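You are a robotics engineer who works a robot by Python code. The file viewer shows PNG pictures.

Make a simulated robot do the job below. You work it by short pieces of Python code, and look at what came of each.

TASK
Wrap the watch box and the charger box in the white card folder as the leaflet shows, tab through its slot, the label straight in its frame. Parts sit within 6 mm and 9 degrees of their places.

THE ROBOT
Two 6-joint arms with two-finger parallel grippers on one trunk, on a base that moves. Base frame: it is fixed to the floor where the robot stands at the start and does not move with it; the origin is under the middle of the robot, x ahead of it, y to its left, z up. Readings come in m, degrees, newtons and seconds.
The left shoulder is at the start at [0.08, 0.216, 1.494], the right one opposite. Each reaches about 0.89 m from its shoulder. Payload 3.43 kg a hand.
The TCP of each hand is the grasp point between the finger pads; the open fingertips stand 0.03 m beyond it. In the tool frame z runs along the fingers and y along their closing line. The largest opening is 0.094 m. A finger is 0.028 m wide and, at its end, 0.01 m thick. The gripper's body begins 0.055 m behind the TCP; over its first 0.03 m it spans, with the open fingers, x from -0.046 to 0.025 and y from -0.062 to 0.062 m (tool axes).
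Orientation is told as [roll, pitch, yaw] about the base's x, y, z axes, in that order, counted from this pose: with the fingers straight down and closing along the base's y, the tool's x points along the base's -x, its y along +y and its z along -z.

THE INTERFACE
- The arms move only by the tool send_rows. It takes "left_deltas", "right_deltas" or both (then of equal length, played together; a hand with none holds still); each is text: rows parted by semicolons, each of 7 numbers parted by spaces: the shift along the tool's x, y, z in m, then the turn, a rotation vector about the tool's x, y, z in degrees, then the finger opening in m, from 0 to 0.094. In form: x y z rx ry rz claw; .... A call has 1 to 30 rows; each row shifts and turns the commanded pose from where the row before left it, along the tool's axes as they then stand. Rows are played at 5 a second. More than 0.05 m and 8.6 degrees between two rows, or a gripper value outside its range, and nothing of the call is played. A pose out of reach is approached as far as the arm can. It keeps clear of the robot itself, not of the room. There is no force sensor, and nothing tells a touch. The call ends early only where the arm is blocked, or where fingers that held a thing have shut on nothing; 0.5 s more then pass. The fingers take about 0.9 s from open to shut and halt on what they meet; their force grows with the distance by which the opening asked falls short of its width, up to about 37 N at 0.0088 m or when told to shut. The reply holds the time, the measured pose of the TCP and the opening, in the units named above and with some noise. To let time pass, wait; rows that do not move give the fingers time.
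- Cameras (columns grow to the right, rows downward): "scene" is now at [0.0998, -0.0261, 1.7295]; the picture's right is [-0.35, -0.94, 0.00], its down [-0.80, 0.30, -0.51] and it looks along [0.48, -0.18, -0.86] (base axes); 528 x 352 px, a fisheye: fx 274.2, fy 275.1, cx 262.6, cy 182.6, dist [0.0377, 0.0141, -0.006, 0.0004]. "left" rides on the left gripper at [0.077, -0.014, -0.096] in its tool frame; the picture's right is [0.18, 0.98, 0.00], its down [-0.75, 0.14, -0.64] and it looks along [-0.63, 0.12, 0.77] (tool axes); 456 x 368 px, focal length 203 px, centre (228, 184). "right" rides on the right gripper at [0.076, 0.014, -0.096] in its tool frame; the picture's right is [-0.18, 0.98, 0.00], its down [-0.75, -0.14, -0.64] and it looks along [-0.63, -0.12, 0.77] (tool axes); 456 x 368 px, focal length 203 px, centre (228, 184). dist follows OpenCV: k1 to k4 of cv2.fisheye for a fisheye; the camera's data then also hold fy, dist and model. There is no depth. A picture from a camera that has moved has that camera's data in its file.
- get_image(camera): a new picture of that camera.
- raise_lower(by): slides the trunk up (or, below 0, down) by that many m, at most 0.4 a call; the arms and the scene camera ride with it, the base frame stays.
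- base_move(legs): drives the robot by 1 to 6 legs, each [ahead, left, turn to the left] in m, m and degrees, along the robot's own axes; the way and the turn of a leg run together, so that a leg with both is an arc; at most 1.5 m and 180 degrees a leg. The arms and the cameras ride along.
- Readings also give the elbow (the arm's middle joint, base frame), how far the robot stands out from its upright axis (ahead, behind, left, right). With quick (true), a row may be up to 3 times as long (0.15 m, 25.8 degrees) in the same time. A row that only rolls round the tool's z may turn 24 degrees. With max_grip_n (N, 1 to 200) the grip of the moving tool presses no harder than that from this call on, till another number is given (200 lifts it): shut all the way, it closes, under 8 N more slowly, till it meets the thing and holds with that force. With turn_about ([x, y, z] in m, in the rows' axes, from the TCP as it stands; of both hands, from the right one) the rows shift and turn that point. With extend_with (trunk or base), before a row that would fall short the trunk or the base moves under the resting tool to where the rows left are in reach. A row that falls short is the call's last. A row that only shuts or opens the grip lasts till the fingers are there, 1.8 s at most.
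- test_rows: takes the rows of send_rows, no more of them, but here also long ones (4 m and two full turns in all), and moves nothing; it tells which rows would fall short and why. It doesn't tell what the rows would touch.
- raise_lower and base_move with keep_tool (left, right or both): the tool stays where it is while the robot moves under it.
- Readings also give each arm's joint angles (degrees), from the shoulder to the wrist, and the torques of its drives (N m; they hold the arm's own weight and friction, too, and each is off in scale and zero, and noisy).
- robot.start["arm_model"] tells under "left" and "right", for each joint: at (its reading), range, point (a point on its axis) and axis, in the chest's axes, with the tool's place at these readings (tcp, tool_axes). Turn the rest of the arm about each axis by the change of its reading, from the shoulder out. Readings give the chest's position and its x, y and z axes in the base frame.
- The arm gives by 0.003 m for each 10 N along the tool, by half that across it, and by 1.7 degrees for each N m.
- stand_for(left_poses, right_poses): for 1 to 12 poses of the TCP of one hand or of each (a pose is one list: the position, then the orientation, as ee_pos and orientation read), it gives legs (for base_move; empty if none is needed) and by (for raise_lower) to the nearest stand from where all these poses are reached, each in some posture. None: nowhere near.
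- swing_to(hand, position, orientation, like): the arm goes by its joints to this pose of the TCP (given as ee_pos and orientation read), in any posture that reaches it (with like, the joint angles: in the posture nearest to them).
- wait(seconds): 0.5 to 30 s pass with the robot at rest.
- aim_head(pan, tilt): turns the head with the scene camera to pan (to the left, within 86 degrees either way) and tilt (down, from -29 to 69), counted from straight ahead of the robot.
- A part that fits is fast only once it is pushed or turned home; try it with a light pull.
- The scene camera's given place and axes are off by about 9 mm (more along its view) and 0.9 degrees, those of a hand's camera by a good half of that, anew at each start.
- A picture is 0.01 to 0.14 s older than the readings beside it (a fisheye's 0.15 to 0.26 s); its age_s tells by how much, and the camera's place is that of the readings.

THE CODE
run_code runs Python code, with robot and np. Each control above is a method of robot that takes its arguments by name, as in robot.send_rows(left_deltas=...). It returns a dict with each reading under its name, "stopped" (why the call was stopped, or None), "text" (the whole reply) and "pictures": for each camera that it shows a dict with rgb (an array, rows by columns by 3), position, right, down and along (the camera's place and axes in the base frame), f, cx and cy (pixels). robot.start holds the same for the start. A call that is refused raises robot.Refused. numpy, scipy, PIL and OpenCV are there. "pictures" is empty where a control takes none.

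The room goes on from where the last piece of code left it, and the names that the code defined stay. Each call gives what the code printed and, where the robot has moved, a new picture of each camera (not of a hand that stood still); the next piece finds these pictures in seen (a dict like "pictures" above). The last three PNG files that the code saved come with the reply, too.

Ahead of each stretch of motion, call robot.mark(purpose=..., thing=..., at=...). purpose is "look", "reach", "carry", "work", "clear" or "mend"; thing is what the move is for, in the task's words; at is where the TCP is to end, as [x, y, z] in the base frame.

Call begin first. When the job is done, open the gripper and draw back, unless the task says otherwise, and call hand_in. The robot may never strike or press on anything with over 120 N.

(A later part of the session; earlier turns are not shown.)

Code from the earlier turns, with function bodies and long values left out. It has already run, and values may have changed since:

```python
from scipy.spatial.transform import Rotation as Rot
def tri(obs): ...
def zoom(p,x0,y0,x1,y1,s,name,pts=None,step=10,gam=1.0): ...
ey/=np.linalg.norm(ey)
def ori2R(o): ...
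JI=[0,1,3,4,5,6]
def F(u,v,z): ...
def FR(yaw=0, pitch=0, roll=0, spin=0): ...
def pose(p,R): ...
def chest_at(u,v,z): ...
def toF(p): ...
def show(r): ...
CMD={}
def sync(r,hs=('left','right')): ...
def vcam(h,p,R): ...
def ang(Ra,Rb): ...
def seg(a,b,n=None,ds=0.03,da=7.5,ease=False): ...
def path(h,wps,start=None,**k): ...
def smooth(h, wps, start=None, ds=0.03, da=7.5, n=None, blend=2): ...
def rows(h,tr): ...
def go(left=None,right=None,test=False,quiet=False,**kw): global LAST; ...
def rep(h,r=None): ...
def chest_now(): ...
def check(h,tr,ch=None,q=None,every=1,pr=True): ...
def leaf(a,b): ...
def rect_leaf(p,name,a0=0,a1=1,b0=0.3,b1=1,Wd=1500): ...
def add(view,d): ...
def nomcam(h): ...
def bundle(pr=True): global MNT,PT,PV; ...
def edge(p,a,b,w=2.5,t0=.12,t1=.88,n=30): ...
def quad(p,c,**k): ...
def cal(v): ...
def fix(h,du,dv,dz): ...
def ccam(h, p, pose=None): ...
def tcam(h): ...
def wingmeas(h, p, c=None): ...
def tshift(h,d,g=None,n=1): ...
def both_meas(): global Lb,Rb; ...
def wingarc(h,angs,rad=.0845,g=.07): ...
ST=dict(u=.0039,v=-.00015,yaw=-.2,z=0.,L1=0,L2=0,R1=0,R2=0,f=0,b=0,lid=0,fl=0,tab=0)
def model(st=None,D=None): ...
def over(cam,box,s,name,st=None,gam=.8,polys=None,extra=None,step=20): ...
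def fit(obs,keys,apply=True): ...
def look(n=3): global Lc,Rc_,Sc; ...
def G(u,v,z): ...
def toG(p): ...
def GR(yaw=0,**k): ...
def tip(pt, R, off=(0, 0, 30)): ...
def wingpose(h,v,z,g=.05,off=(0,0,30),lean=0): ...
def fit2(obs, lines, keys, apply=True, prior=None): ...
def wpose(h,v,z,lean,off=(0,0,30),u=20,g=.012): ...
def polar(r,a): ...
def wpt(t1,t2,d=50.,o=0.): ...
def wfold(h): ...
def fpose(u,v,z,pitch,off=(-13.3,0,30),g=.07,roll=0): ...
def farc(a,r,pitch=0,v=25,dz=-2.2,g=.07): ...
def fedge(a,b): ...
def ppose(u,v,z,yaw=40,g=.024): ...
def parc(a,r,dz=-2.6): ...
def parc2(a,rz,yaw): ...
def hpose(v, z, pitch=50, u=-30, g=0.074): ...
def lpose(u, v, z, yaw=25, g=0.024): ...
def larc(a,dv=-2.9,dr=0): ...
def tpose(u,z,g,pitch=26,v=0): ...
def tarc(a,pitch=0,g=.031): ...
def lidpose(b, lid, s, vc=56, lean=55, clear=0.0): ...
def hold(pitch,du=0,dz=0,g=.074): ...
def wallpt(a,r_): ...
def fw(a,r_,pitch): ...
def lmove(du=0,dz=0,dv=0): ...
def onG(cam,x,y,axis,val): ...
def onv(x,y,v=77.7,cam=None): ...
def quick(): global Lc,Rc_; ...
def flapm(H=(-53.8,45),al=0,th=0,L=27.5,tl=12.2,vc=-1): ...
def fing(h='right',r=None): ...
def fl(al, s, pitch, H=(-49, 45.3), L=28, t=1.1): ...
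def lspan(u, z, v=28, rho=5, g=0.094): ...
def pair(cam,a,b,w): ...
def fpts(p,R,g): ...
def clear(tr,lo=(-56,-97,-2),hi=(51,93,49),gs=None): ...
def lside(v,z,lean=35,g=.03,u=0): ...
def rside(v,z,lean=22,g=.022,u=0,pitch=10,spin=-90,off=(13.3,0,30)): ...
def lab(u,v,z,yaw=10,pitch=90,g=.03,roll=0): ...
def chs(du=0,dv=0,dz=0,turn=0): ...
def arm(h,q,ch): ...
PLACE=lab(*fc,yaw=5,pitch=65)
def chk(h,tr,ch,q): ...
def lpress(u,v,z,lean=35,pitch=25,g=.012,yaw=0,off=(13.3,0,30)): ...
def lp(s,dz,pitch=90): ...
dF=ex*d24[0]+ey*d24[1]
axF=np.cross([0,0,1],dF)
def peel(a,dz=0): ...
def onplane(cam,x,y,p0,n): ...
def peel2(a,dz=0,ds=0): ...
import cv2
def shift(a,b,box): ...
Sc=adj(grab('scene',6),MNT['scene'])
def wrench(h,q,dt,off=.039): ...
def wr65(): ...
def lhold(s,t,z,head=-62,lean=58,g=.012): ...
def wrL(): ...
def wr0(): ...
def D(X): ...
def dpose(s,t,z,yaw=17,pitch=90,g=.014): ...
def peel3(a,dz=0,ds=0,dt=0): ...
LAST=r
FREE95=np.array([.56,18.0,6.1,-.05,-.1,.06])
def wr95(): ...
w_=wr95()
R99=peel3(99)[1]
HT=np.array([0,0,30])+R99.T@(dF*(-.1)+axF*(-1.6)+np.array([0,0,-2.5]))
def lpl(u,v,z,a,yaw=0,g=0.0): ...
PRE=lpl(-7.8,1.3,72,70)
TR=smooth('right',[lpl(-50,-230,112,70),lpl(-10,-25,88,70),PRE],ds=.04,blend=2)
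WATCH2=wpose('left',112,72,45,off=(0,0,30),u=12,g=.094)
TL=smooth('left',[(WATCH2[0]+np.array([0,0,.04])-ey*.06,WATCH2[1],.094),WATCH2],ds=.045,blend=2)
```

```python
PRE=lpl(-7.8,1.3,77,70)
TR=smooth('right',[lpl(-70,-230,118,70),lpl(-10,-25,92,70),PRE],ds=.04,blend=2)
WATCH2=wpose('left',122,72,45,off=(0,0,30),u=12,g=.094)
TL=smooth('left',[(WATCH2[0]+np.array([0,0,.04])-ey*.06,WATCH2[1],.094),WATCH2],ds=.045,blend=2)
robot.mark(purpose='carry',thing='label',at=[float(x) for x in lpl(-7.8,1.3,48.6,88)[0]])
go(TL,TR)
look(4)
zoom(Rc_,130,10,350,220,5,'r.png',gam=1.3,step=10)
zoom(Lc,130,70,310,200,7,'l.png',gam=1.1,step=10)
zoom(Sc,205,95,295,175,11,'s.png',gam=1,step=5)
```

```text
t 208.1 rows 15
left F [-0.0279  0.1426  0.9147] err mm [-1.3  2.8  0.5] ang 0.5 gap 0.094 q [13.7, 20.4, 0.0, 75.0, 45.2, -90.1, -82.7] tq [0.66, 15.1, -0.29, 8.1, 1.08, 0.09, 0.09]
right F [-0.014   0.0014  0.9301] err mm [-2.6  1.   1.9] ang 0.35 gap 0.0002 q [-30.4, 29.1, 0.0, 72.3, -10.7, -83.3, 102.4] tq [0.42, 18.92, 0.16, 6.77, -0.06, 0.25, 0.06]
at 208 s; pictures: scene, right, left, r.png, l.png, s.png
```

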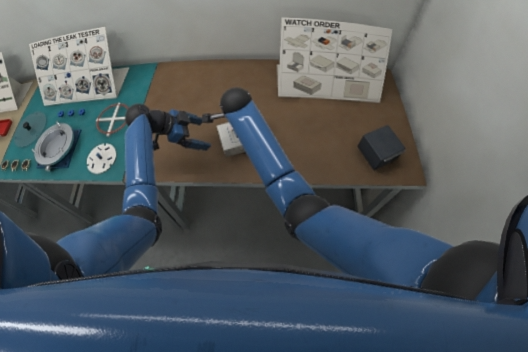

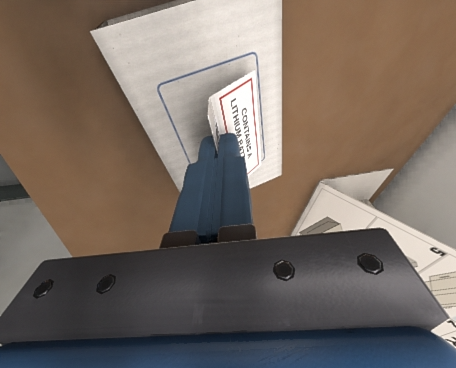

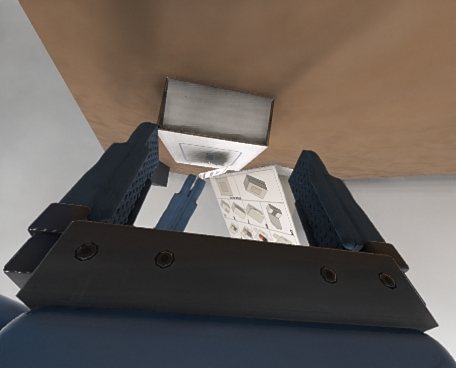

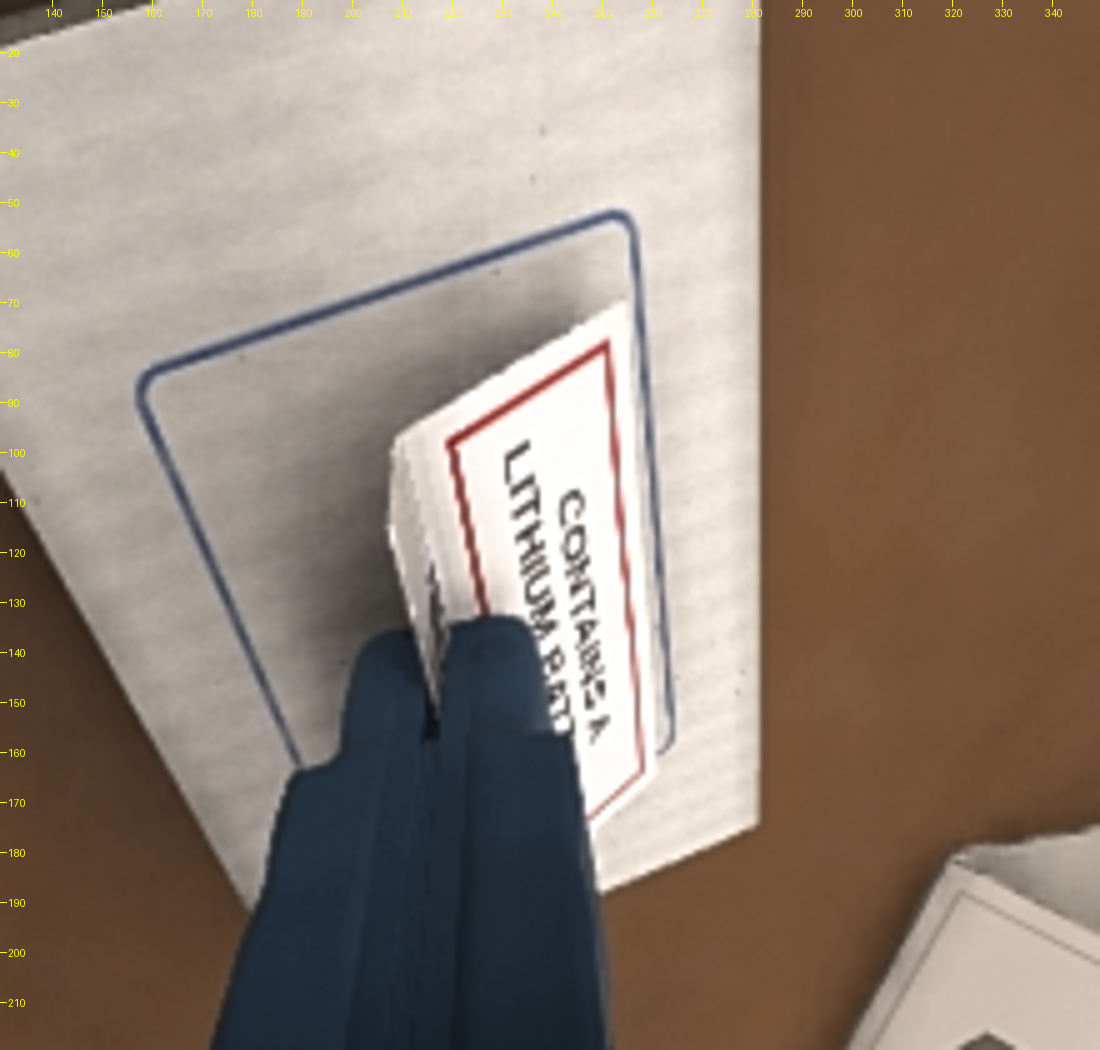

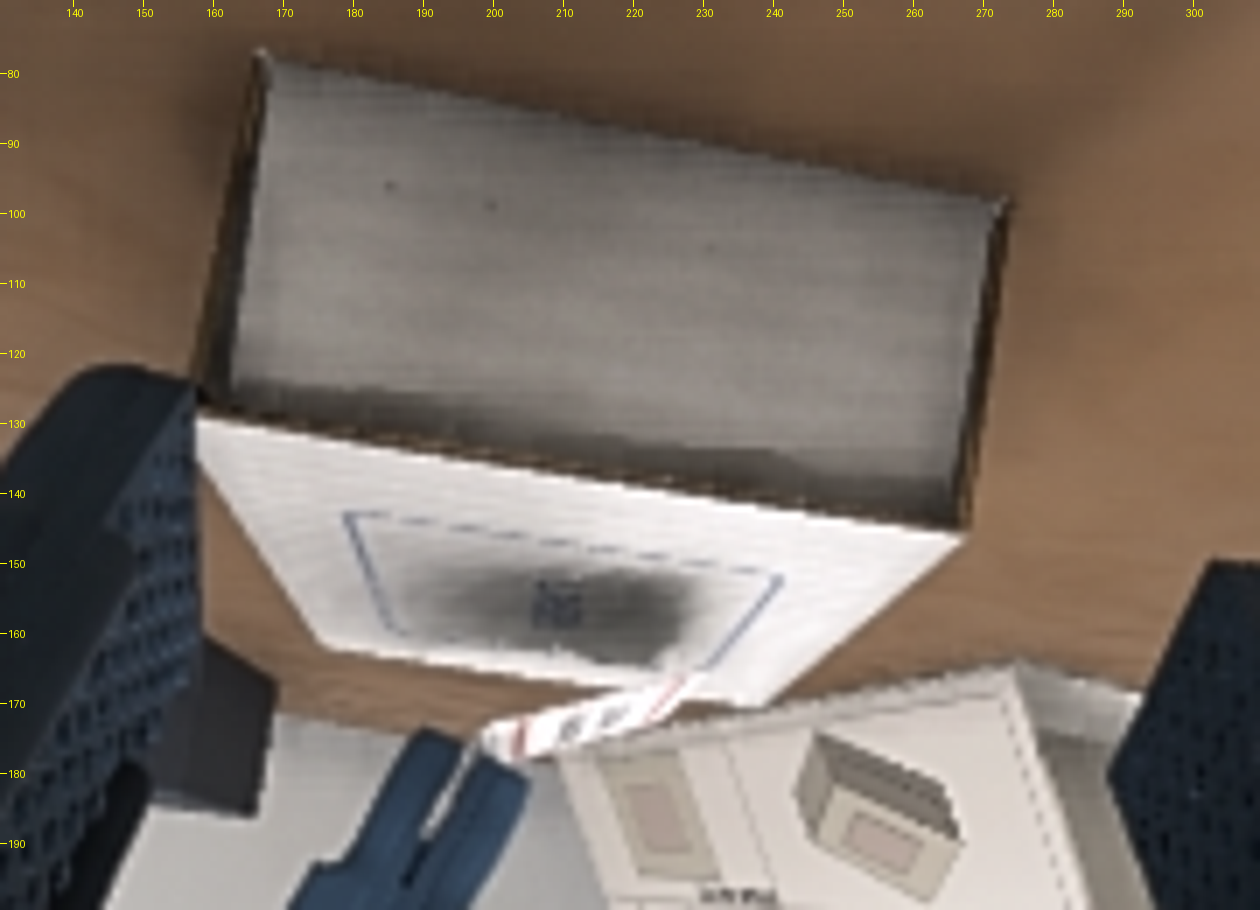

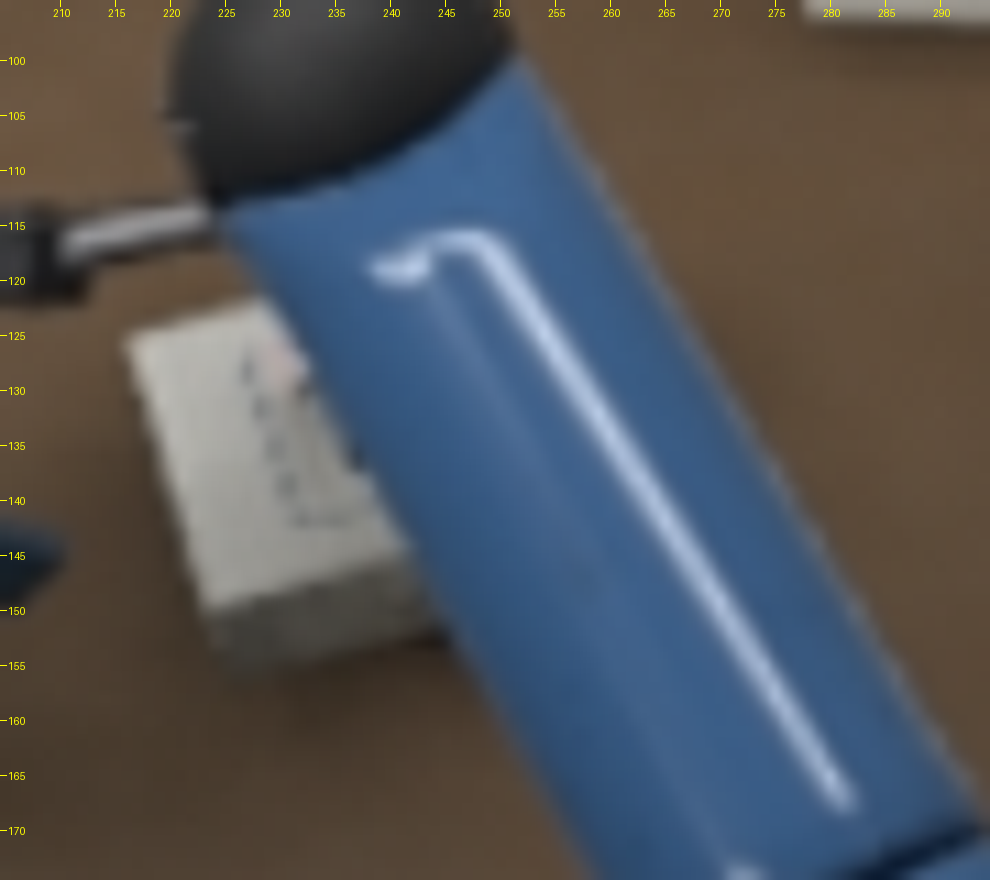

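```python
for nm,a,b in(('fFL',(178.5,142.5),(155.7,85.5)),('fBL',(241.5,152),(256,50.5)),('fBR',(229,166.5),(264.3,159.3)),('lidBR',(237.5,170.7),(281.3,174.2)),('lidFL',(156,128.7),(90.3,31.5)),('k1',(198.3,173.3),(208,96.5)),('BL',(229.5,164.3),(254.7,69.3)),('FL',(189.8,188.7),(206.5,116))):
    X,res=tri([(Lc,*a),(Rc_,*b)]);print(nm,toG(X).round(1),res,onG(Rc_,*b,2,48.3).round(1))
def hingeG(r=None):
    r=r or LAST;return toG(np.array(r['right_ee_pos'])+ori2R(r['right_orientation'])@HT/1000).round(1)
print(hingeG(),pair(Rc_,(254.7,69.3),(260.7,164.7),79.5))
zoom(Rc_,70,0,300,60,6,'r.png',gam=.7)
zoom(Lc,150,70,285,155,10,'l.png',gam=.6,step=5)
```

```text
fFL [-32.6  46.1  49.6] [array([0.8, 0.2]), array([-1.4,  0.2])] [-31.8  45.6  48.3]
fBL [35.  46.5 49.2] [array([0.8, 0.5]), array([-1.5,  0.4])] [36.5 46.2 48.3]
fBR [ 34.  -44.8  50. ] [array([0.7, 0.4]), array([-1.3,  0.2])] [ 36.1 -46.8  48.3]
lidBR [ 52.8 -75.6  49.2] [array([0.6, 0.4]), array([-1.2,  0.1])] [ 54.7 -77.2  48.3]
lidFL [-50.   77.5  49. ] [array([-0.4, -0. ]), array([ 0.7, -0. ])] [-50.5  77.6  48.3]
k1 [-8.  40.9 78.1] [array([0.5, 0.2]), array([-1. ,  0.2])] [-1.9 28.6 48.3]
BL [25.3 41.3 64. ] [array([1.5, 0.9]), array([-3.3,  0.7])] [34.4 35.4 48.3]
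FL [-14.5  39.5  95.7] [array([0.6, 0.2]), array([-1.3,  0.3])] [-6.8 15.7 48.3]
[-10.    3.1  78.9] [27.7  0.2 60.7  1.2]
at 208 s; pictures: r.png, l.png
```

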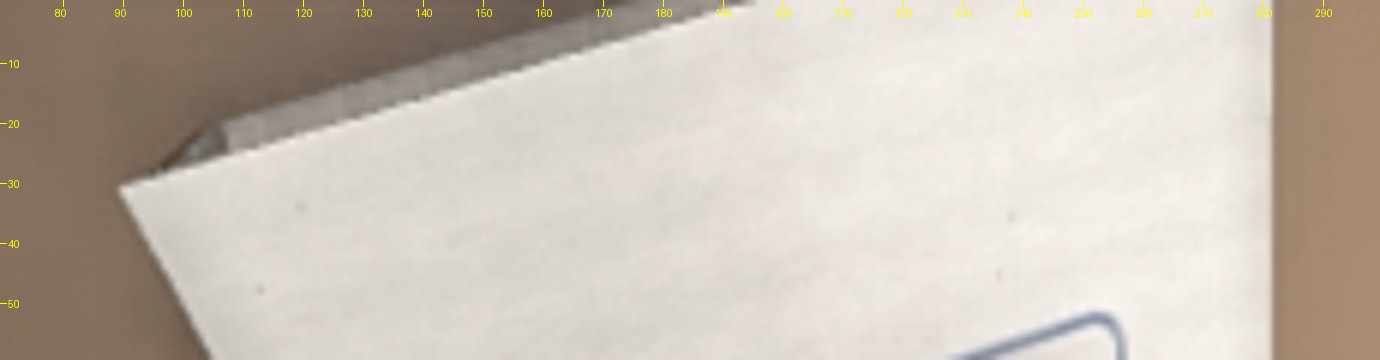

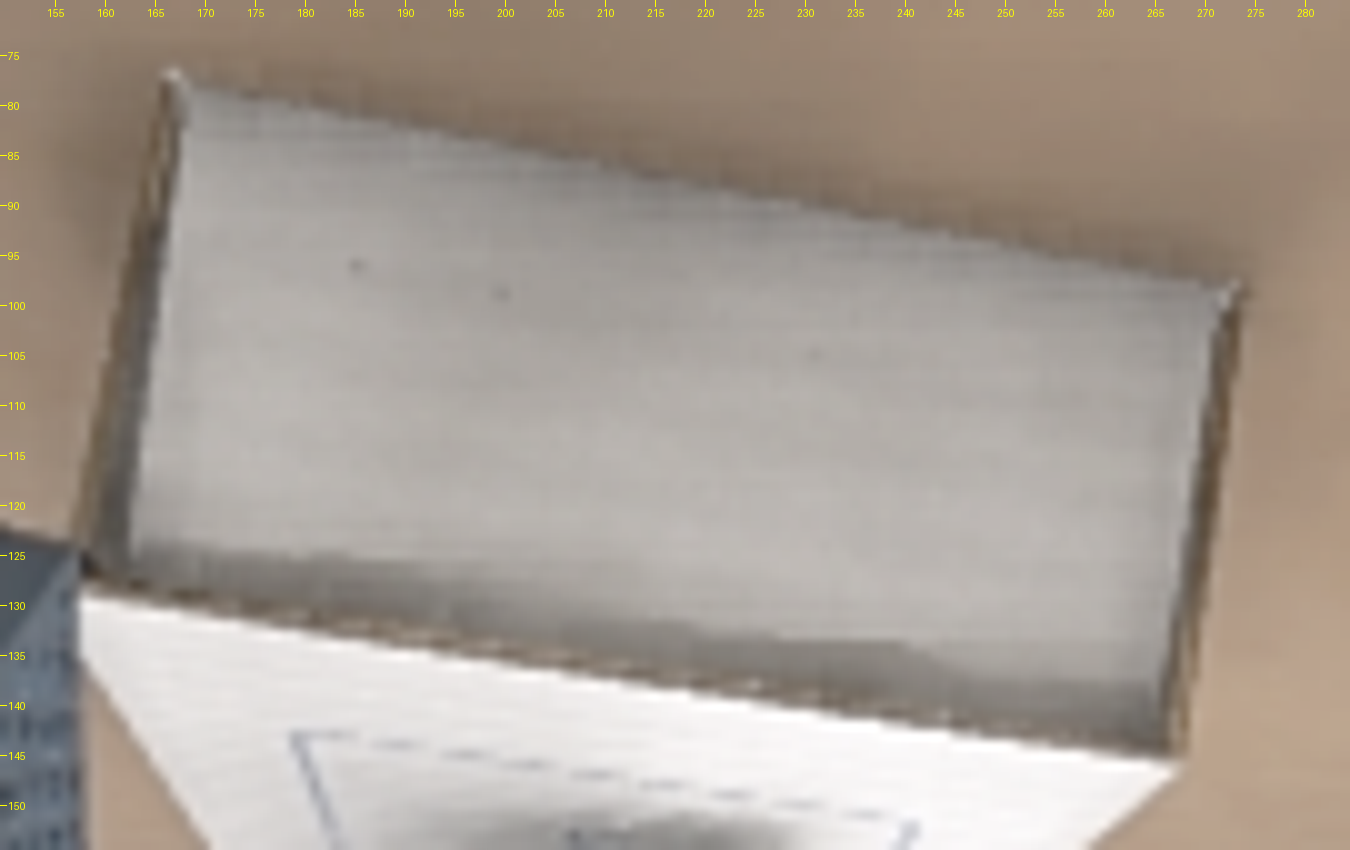

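```python
t1=smooth('right',[lpl(-7.5,.9,53.5,89)],n=5)
check('right',t1+[lpl(-7.5,.9,46,91)])
res=robot.test_rows(right_deltas=rows('right',t1+[lpl(-7.5,.9,46,91)]))['text'];print(res)
if 'every' in res: go(None,t1)
look(4)
zoom(Rc_,150,50,320,220,6,'r.png',gam=1.3,step=10)
zoom(Lc,150,120,280,190,10,'l.png',gam=1.5,step=5)
print(hingeG())
```

```text
right n 6 maxerr 0.0 at 3 min [-30.  31.   0.  29. -10. -87. 100.] max [-29.  51.   0.  69.  -7. -83. 102.] step 10.0
every row is in reach
t 209.6 rows 5
right F [-0.0026  0.0042  0.9078] err mm [-1.5  0.7  1. ] ang 0.55 gap 0.0002 q [-28.7, 46.3, 0.0, 40.1, -6.7, -86.5, 100.5] tq [0.35, 22.4, 0.35, 6.54, 0.03, -0.17, 0.08]
[-8.7  2.2 54.5]
at 210 s; pictures: scene, right, r.png, l.png
```

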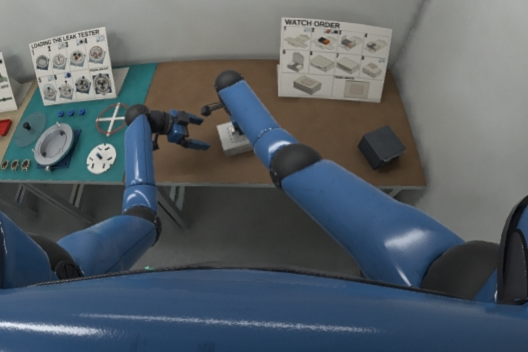

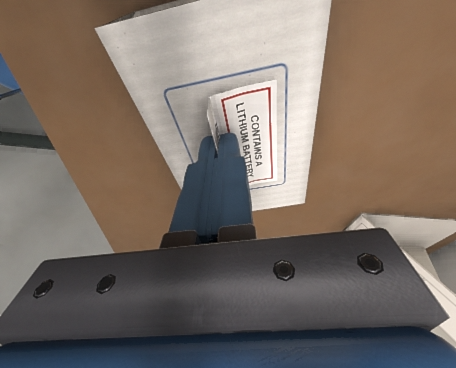

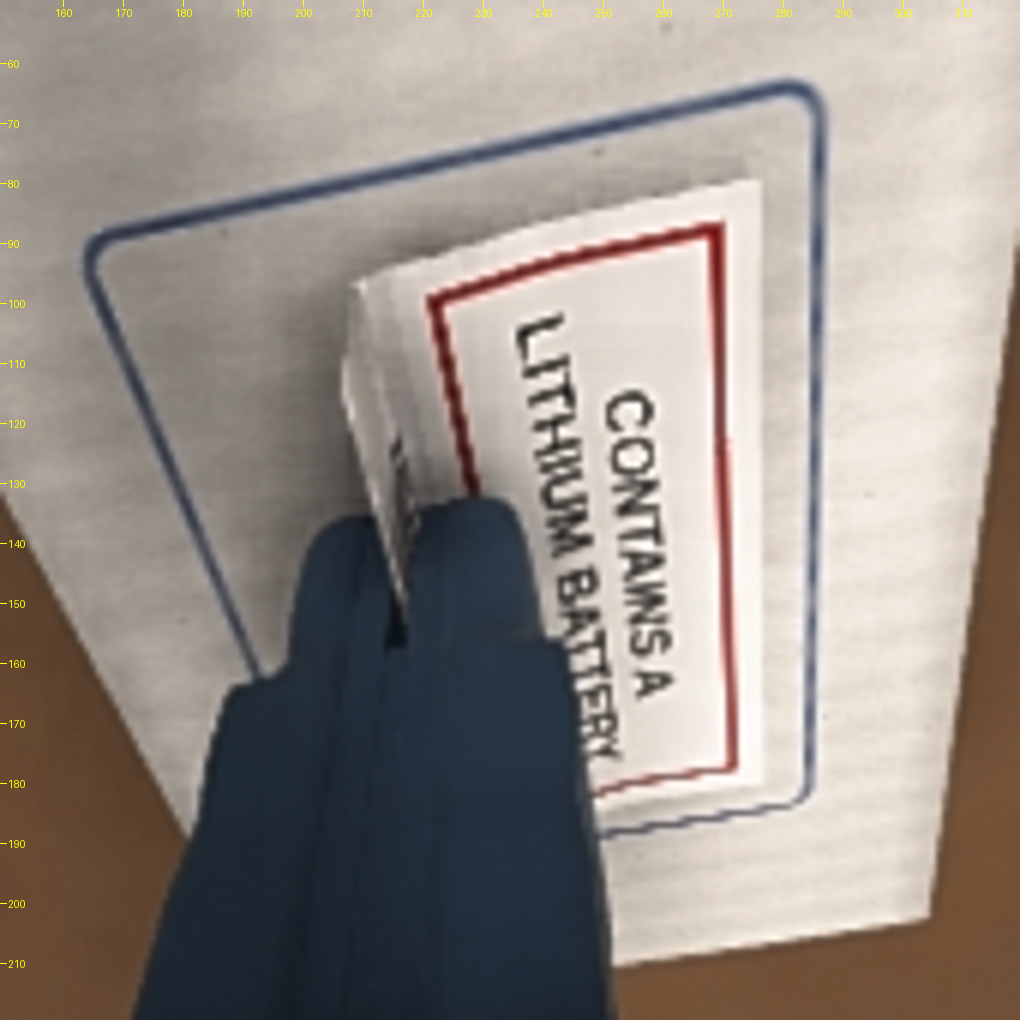

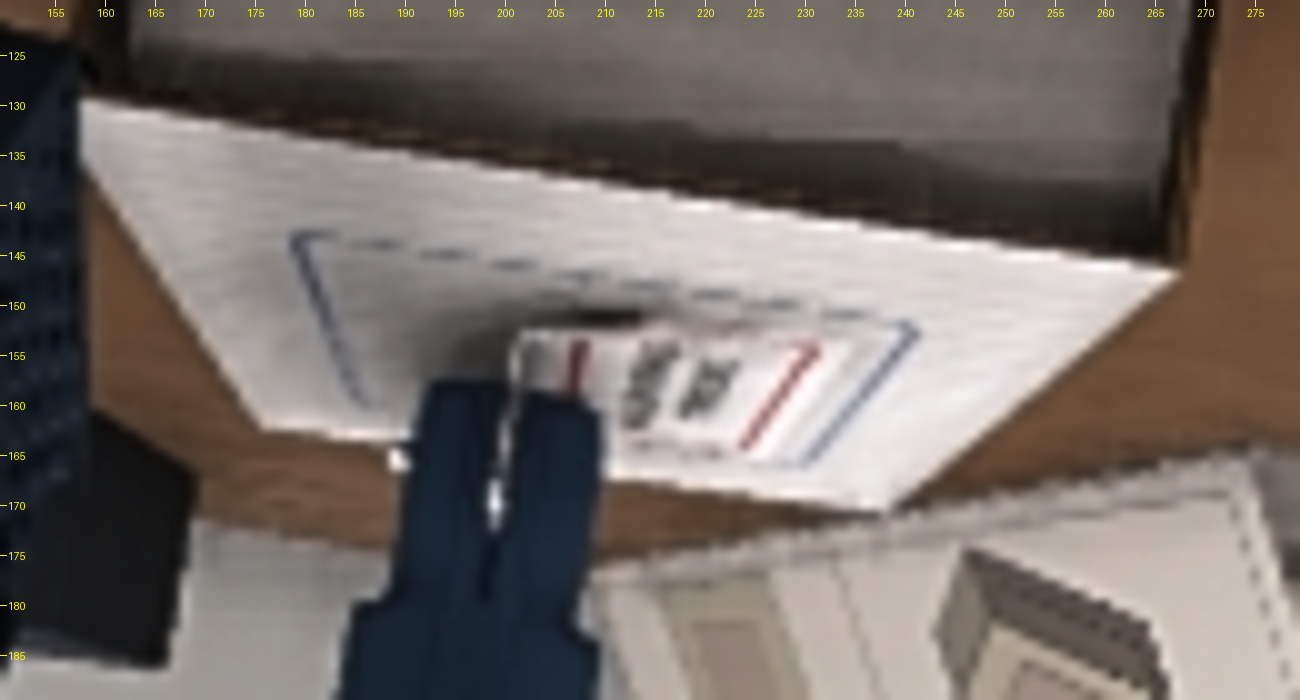

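```python
for nm,b in dict(BL=(276.3,79.3),BR=(276.3,180),back1=(285.8,85),back2=(284.6,175),left=(265,67.3),left2=(200,81.5),right=(268,185.6),front=(176,121)).items(): print(nm,onG(Rc_,*b,2,49).round(1))
X,res=tri([(Lc,201.3,152.7),(Rc_,208,96)]);print(toG(X),res)
```

```text
BL [29.5 38.6 49. ]
BR [ 27.9 -40.4  49. ]
back1 [34.6 34.6 49. ]
back2 [ 34.6 -36.1  49. ]
left [23.7 45.8 49. ]
left2 [-11.4  45.8  49. ]
right [ 20.9 -45.7  49. ]
front [-32.7  26.4  49. ]
[-8.5868 39.5935 54.6733] [array([0.2, 0. ]), array([-0.4,  0.1])]
at 210 s; pictures: none, as the robot has not moved
```

```python
FREEP=np.array(LAST['right_joint torques'])[JI]
def wrP(): return wrench('right',LAST['right_joint angles'],np.array(LAST['right_joint torques'])[JI]-FREEP,off=.03)
go(None,[lpl(-7.8,1.7,z,a,yaw=.9) for z,a in((51,89.5),(48,90),(45.5,90.5),(44,91),(44,91),(44,91))])
print(hingeG(),wrP())
look(3)
zoom(Rc_,150,50,320,220,6,'r.png',gam=1.3,step=10)
zoom(Lc,150,70,285,190,9,'l.png',gam=1.1,step=5)
```

```text
t 210.8 rows 6
right F [-0.0027  0.0055  0.9018] err mm [-2.1  0.9  4.5] ang 0.37 gap 0.0002 q [-28.8, 49.8, 0.0, 32.0, -6.7, -83.6, 99.9] tq [0.68, 21.19, 0.46, 5.19, 0.11, 0.34, 0.0]
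[-9.3  3.3 48.5] (array([ 2.1, -0.5, -5.2]), array([0.07, 0.05, 0.07]))
at 211 s; pictures: scene, right, r.png, l.png
```

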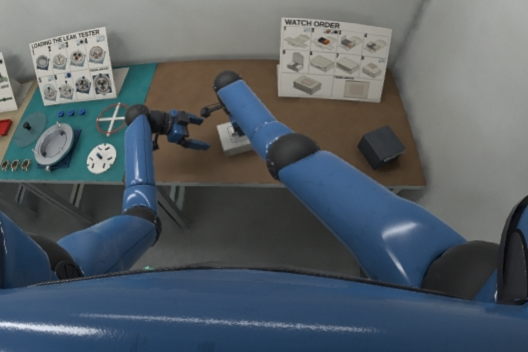

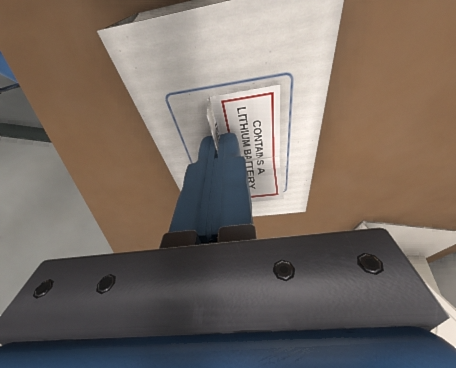

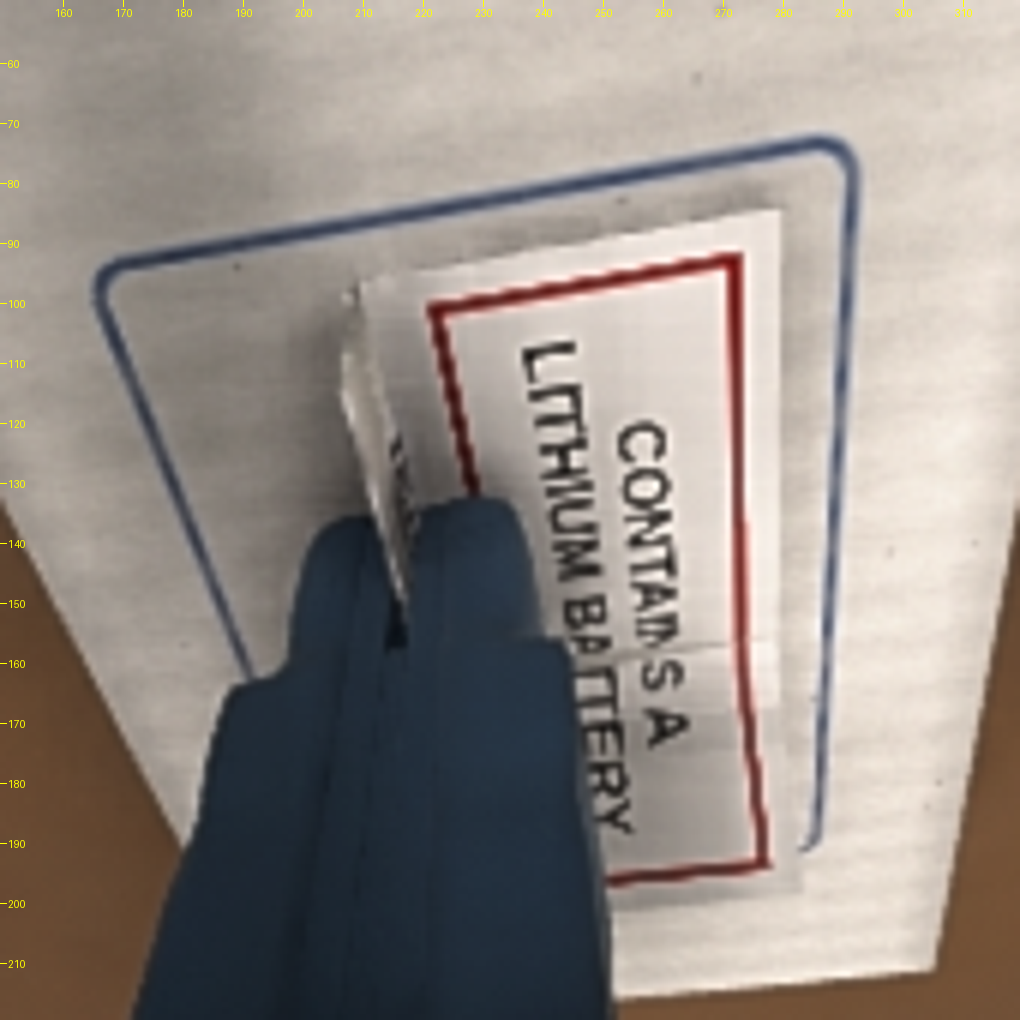

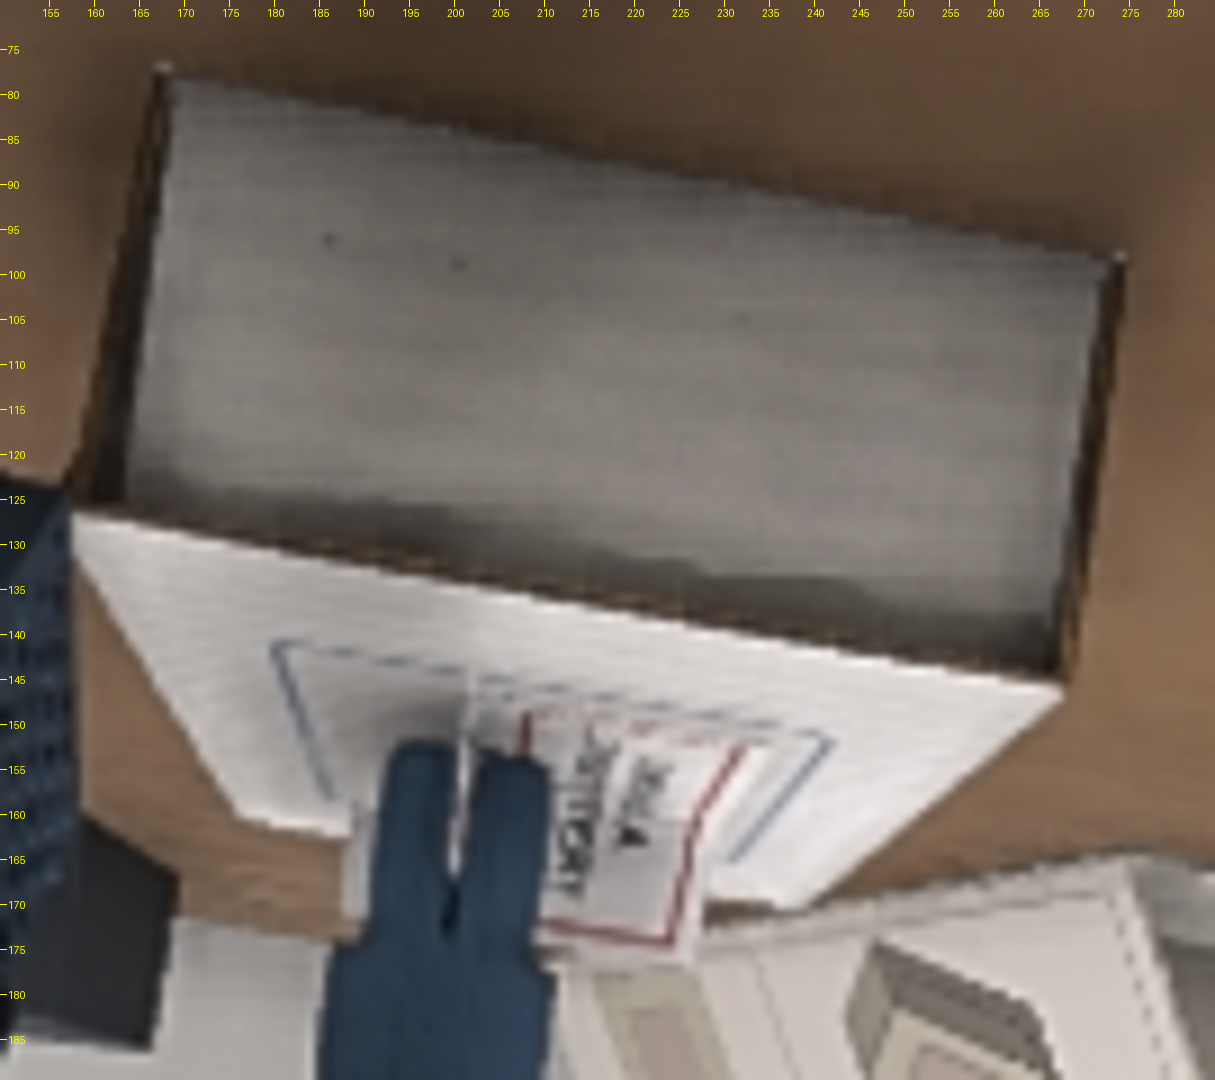

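```python
look(8)
zoom(Lc,175,135,250,185,18,'l.png',gam=1.2,step=5)
zoom(Rc_,195,80,300,215,8,'r.png',gam=1.3,step=5)
zoom(Sc,210,105,280,165,16,'s.png',gam=.9,step=5)
```

```text
at 211 s; pictures: l.png, r.png, s.png
```

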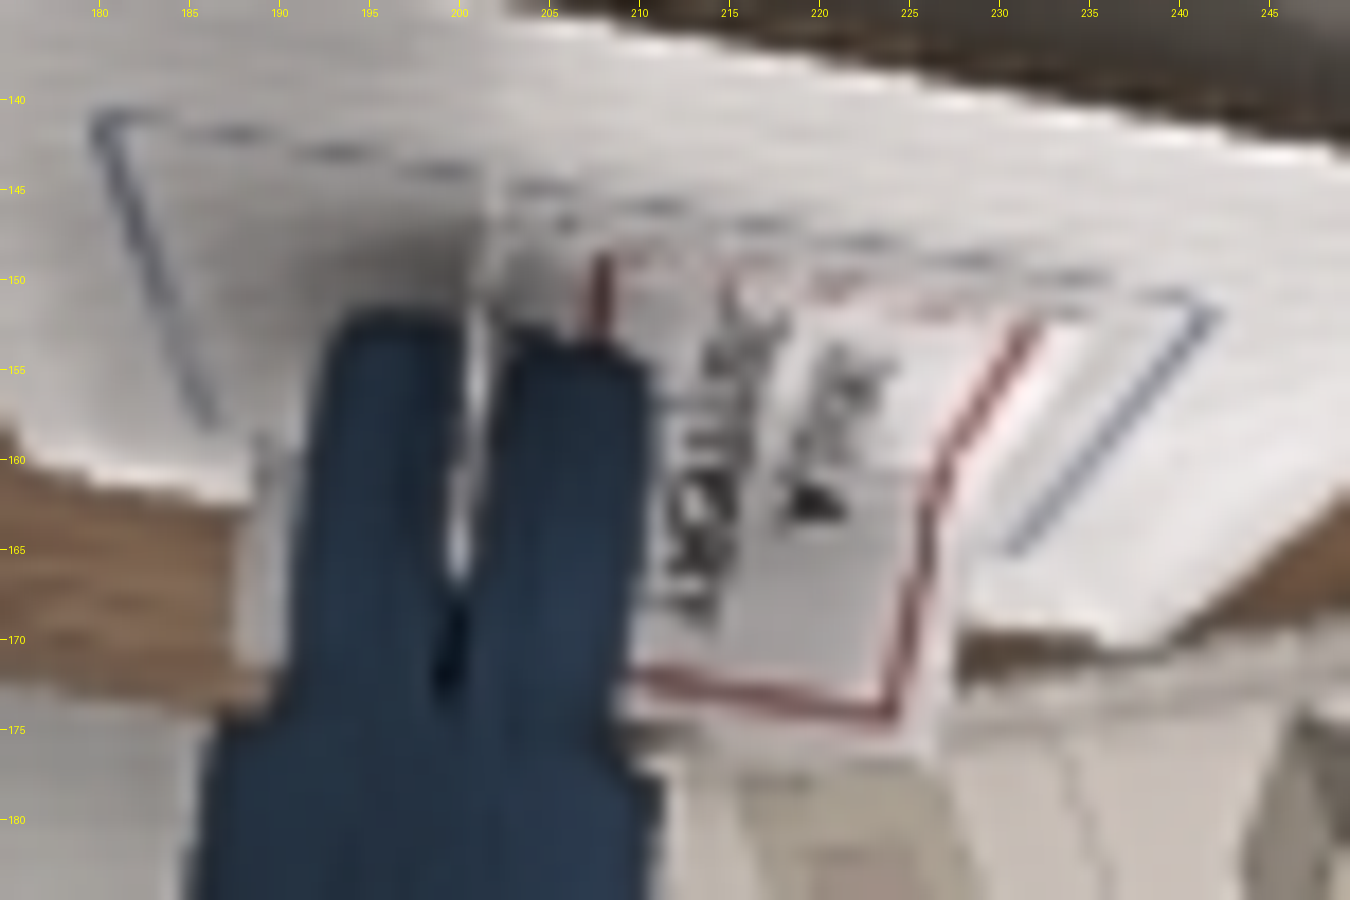

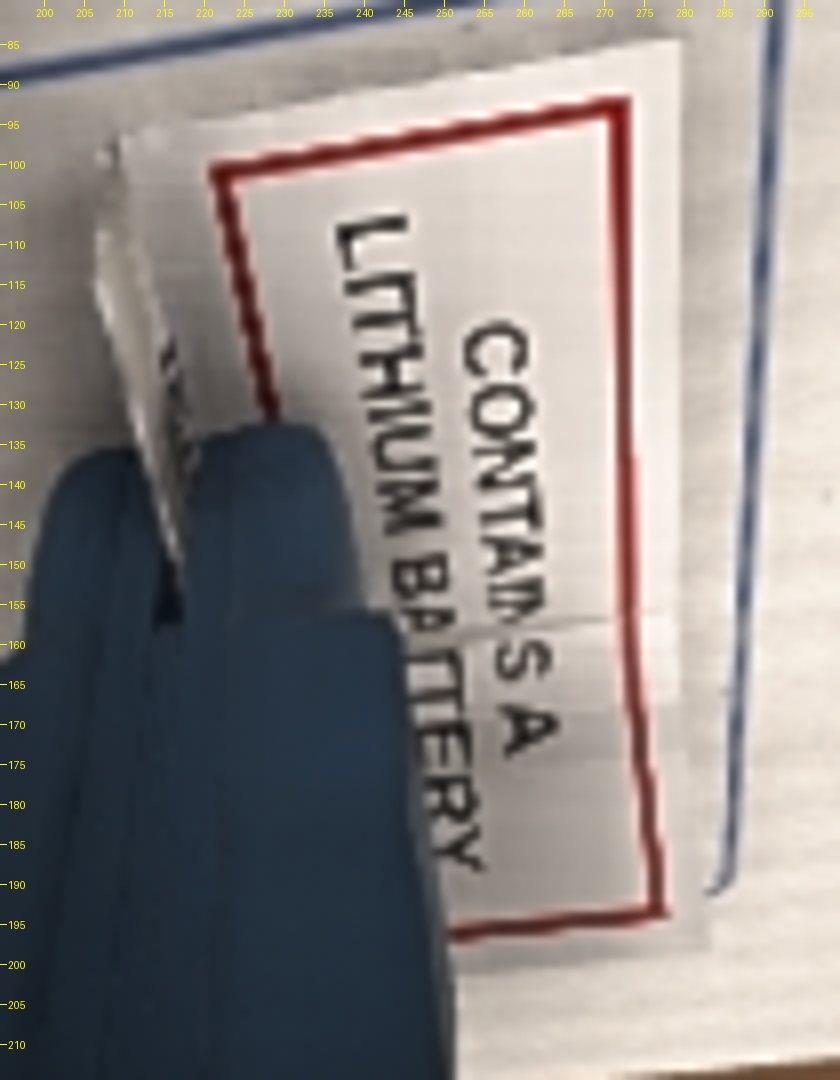

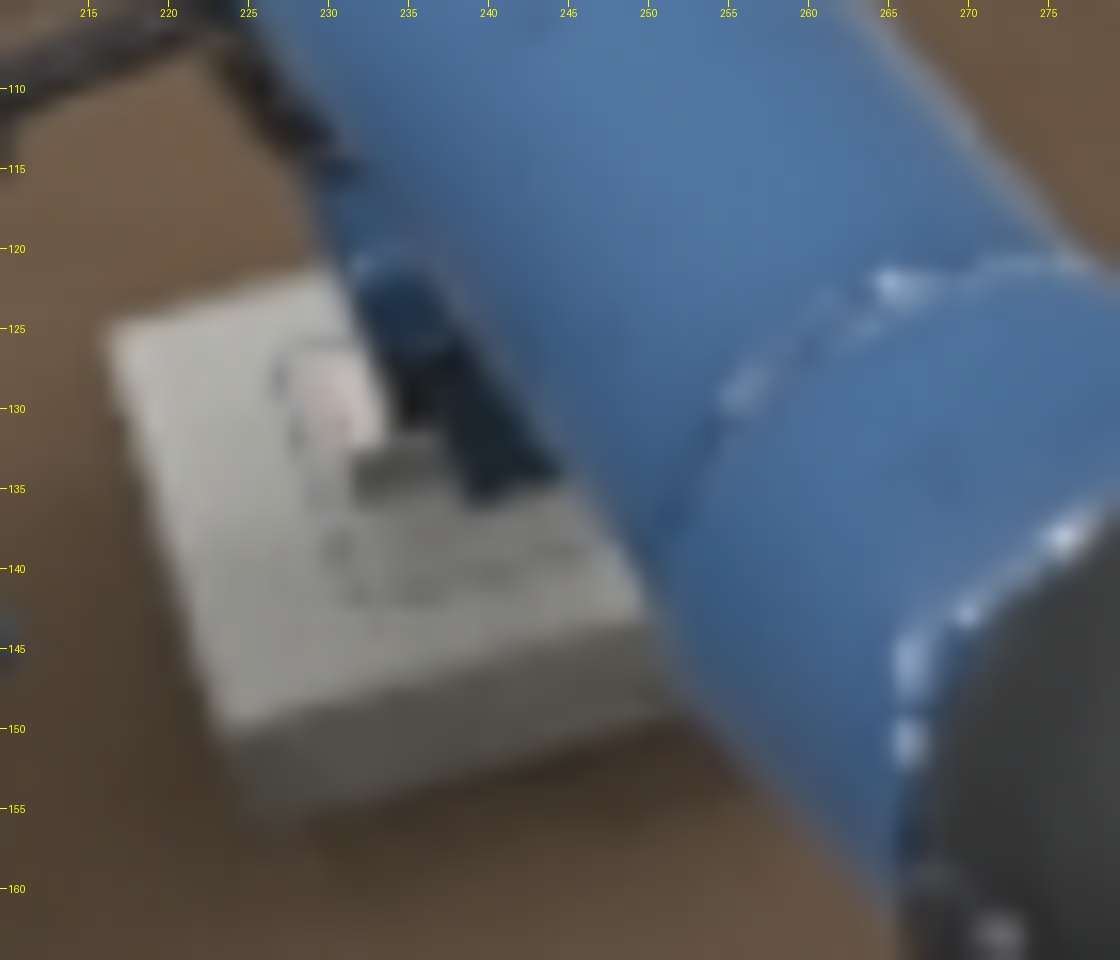

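```python
print('tab hinge',onG(Rc_,273,157.5,2,48),onG(Rc_,250,159.5,2,48))
robot.mark(purpose='work',thing='label, smoothed down in its frame',at=[float(x) for x in G(-20,0,78)])
go(None,[lpl(-8.6,2,47.7,91,yaw=.9),lpl(-8.6,2,47.7,91,yaw=.9,g=.042),lpl(-8.6,2,49,91,yaw=.9,g=.042)])
print(hingeG(),wrP());print([toG(x).round(1) for f in fing() for x in f])
look(4)
zoom(Rc_,130,50,320,220,6,'r.png',gam=1.2,step=10)
zoom(Lc,150,120,280,190,10,'l.png',gam=1.2,step=5)
```

```text
tab hinge [24.8348 -8.8431 48.    ] [ 8.6078 -7.9047 48.    ]
t 212.4 rows 3
right F [-0.0028  0.0055  0.9044] err mm [-1.3  0.9  2.1] ang 0.22 gap 0.0418 q [-28.8, 49.8, 0.0, 32.4, -6.7, -84.5, 99.8] tq [-0.18, 23.85, 0.55, 5.86, 0.01, -0.06, 0.09]
[-9.7  3.4 51.1] (array([ 0.5,  0.7, -0.3]), array([-0.13,  0.03, -0.01]))
[array([11.2, -7.9, 54.8]), array([21.2, -7.8, 54.6]), array([20.7, 18.6, 51.4]), array([10.7, 18.5, 51.6]), array([-30.6,  -8.6,  55.7]), array([-40.6,  -8.7,  55.9]), array([-41.1,  17.7,  52.7]), array([-31.1,  17.8,  52.5])]
at 212 s; pictures: scene, right, r.png, l.png
```

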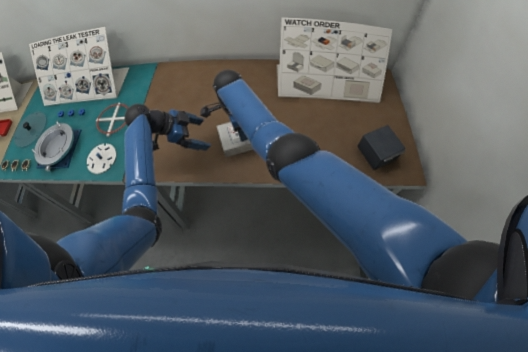

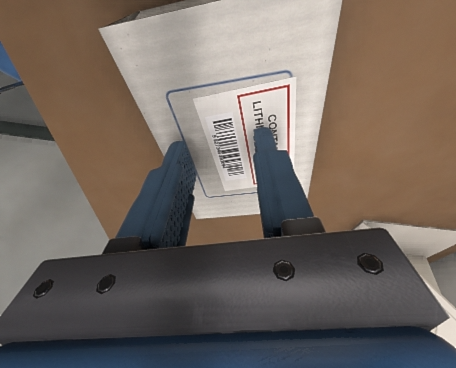

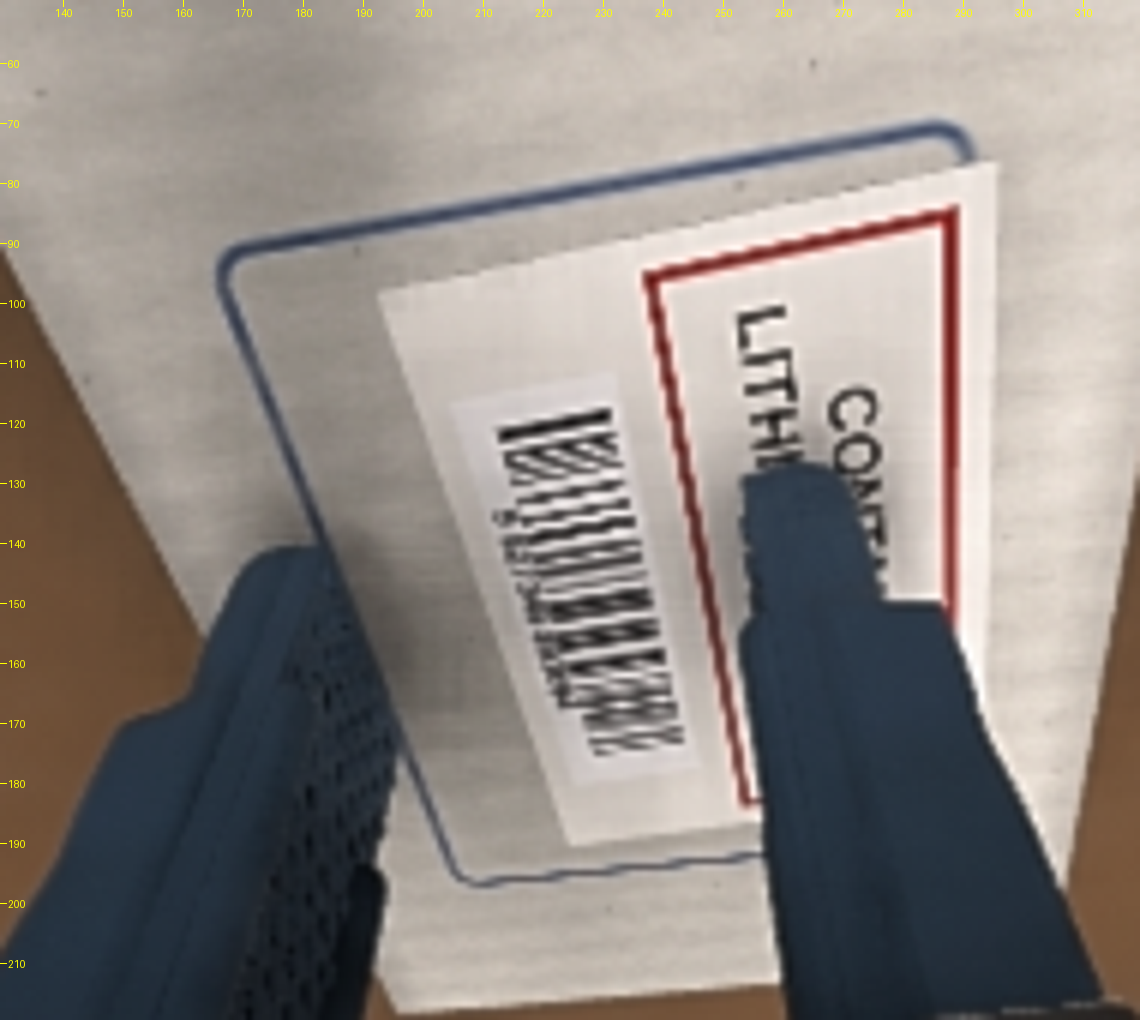

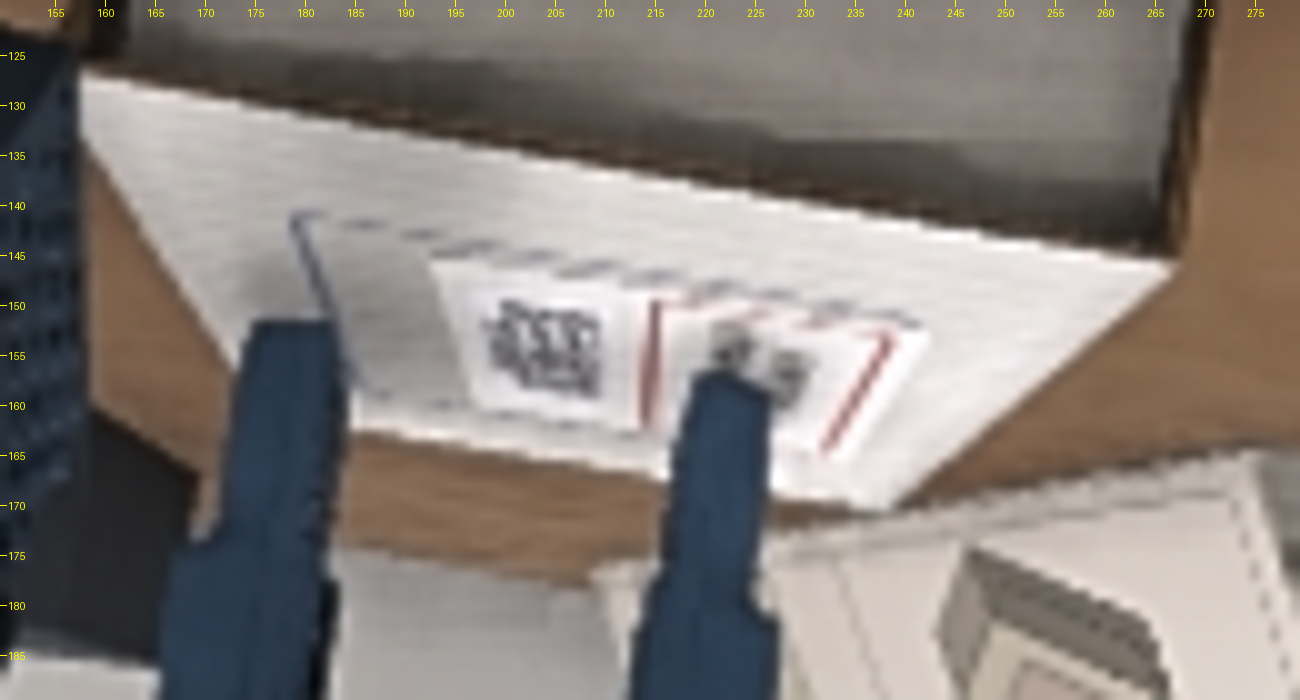

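```python
def lidmap(cam,FLc,BLc,BRc,FRc):
    return cv2.getPerspectiveTransform(np.float32([FLc,BLc,BRc,FRc]),np.float32([[-52.6,77.5],[52.6,77.5],[52.6,-77.5],[-52.6,-77.5]]))
def onlid(cam,x,y,zf=46.8,zb=48.8):
    z=48
    for i in range(3): q=onG(cam,x,y,2,z);z=zf+(zb-zf)*(q[0]+51)/105
    return q[:2].round(1)
for nm,b in dict(FL=(192.3,98),BL=(295.7,76.3),FR=(224.3,190.3),backR=(293.5,165),fleft=(200,86.3),fleft2=(270,73),ffront=(174,115),ffront2=(201,184),fright=(235,194),lidFR=(195.5,218.3),lidFL=(99,29)).items(): print(nm,onlid(Rc_,*b))
for nm,a,b in(('FL',(192.2,145.3),(192.3,98)),('BL',(242.5,152.7),(295.7,76.3)),('FR',(196.5,160),(224.3,190.3)),('fFL',(178.8,140.7),(164.5,92.5)),('fFR',(185.5,158.8),(206.5,197))):
    X,res=tri([(Lc,*a),(Rc_,*b)]);print(nm,toG(X).round(1),res)
```

```text
FL [-19.7  40.9]
BL [35.8 43.2]
FR [-16.4 -38.3]
backR [ 38.3 -18. ]
fleft [-13.7  46.3]
fleft2 [23.  46.9]
ffront [-33.5  32.8]
ffront2 [-33.7 -28. ]
fright [ -8.3 -44.2]
lidFR [-52.5 -75.7]
lidFL [-51.8  77.7]
FL [-19.7  41.8  49.7] [array([ 0.6, -0. ]), array([-1.1,  0.3])]
BL [35.2 43.6 49.5] [array([0.4, 0.1]), array([-0.9,  0.2])]
FR [-16.7 -35.8  49.8] [array([ 0.5, -0. ]), array([-0.9,  0.3])]
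fFL [-33.8  46.7  48.5] [array([ 0.4, -0.1]), array([-0.8,  0.2])]
fFR [-33.3 -42.5  49.2] [array([ 0.4, -0.1]), array([-0.7,  0.3])]
at 212 s; pictures: none, as the robot has not moved
```

```python
def bf(u,v,z,g=.094,pitch=1,yaw=.2,roll=0):
    # rear finger's inner lower edge
    R=GR(spin=-90,pitch=pitch,yaw=yaw,roll=roll);return (tip(G(u,v,z),R,(0,g*500,30)),R,g)
print(toG(bf(42,1,48)[0]))
t1=[bf(39,3.5,53,roll=5,pitch=-.5),bf(41,2.5,52.5,roll=2.5,pitch=.5),bf(43,1,52),bf(43.5,.5,51.5),bf(43.5,.5,51),bf(43.5,.5,49),bf(43.5,.5,46.5)]
check('right',t1)
res=robot.test_rows(right_deltas=rows('right',t1+[bf(30,.5,45)]))['text'];print(res)
if 'every' in res:
    robot.mark(purpose='mend',thing='label, nudged to the middle of its frame',at=[float(x) for x in bf(28.5,1,48)[0]])
    go(None,t1)
    print(wrP());print([toG(x).round(1) for f in fing() for x in f])
    look(3)
    zoom(Rc_,110,50,340,220,5,'r.png',gam=1.2,step=10)
    zoom(Lc,150,120,280,190,10,'l.png',gam=1.2,step=5)
```

```text
[-5.5161  0.8319 77.1752]
right n 7 maxerr 0.0 at 3 min [-26.  47.   0.  35.  -0. -85.  94.] max [-24.  48.   0.  38.   5. -82.  97.] step 3.0
every row is in reach
Traceback (most recent call last):
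  File "code166", line 11, in <module>
    go(None,t1)
    ~~^^^^^^^^^
  File "code13", line 57, in go
    r=robot.send_rows(**{h+'_deltas':rows(h,t[i:i+30]) for h,t in T.items()},**kw);LAST=r
Refused: row 1 steps farther than a row can; nothing moved
at 212 s; pictures: scene
```

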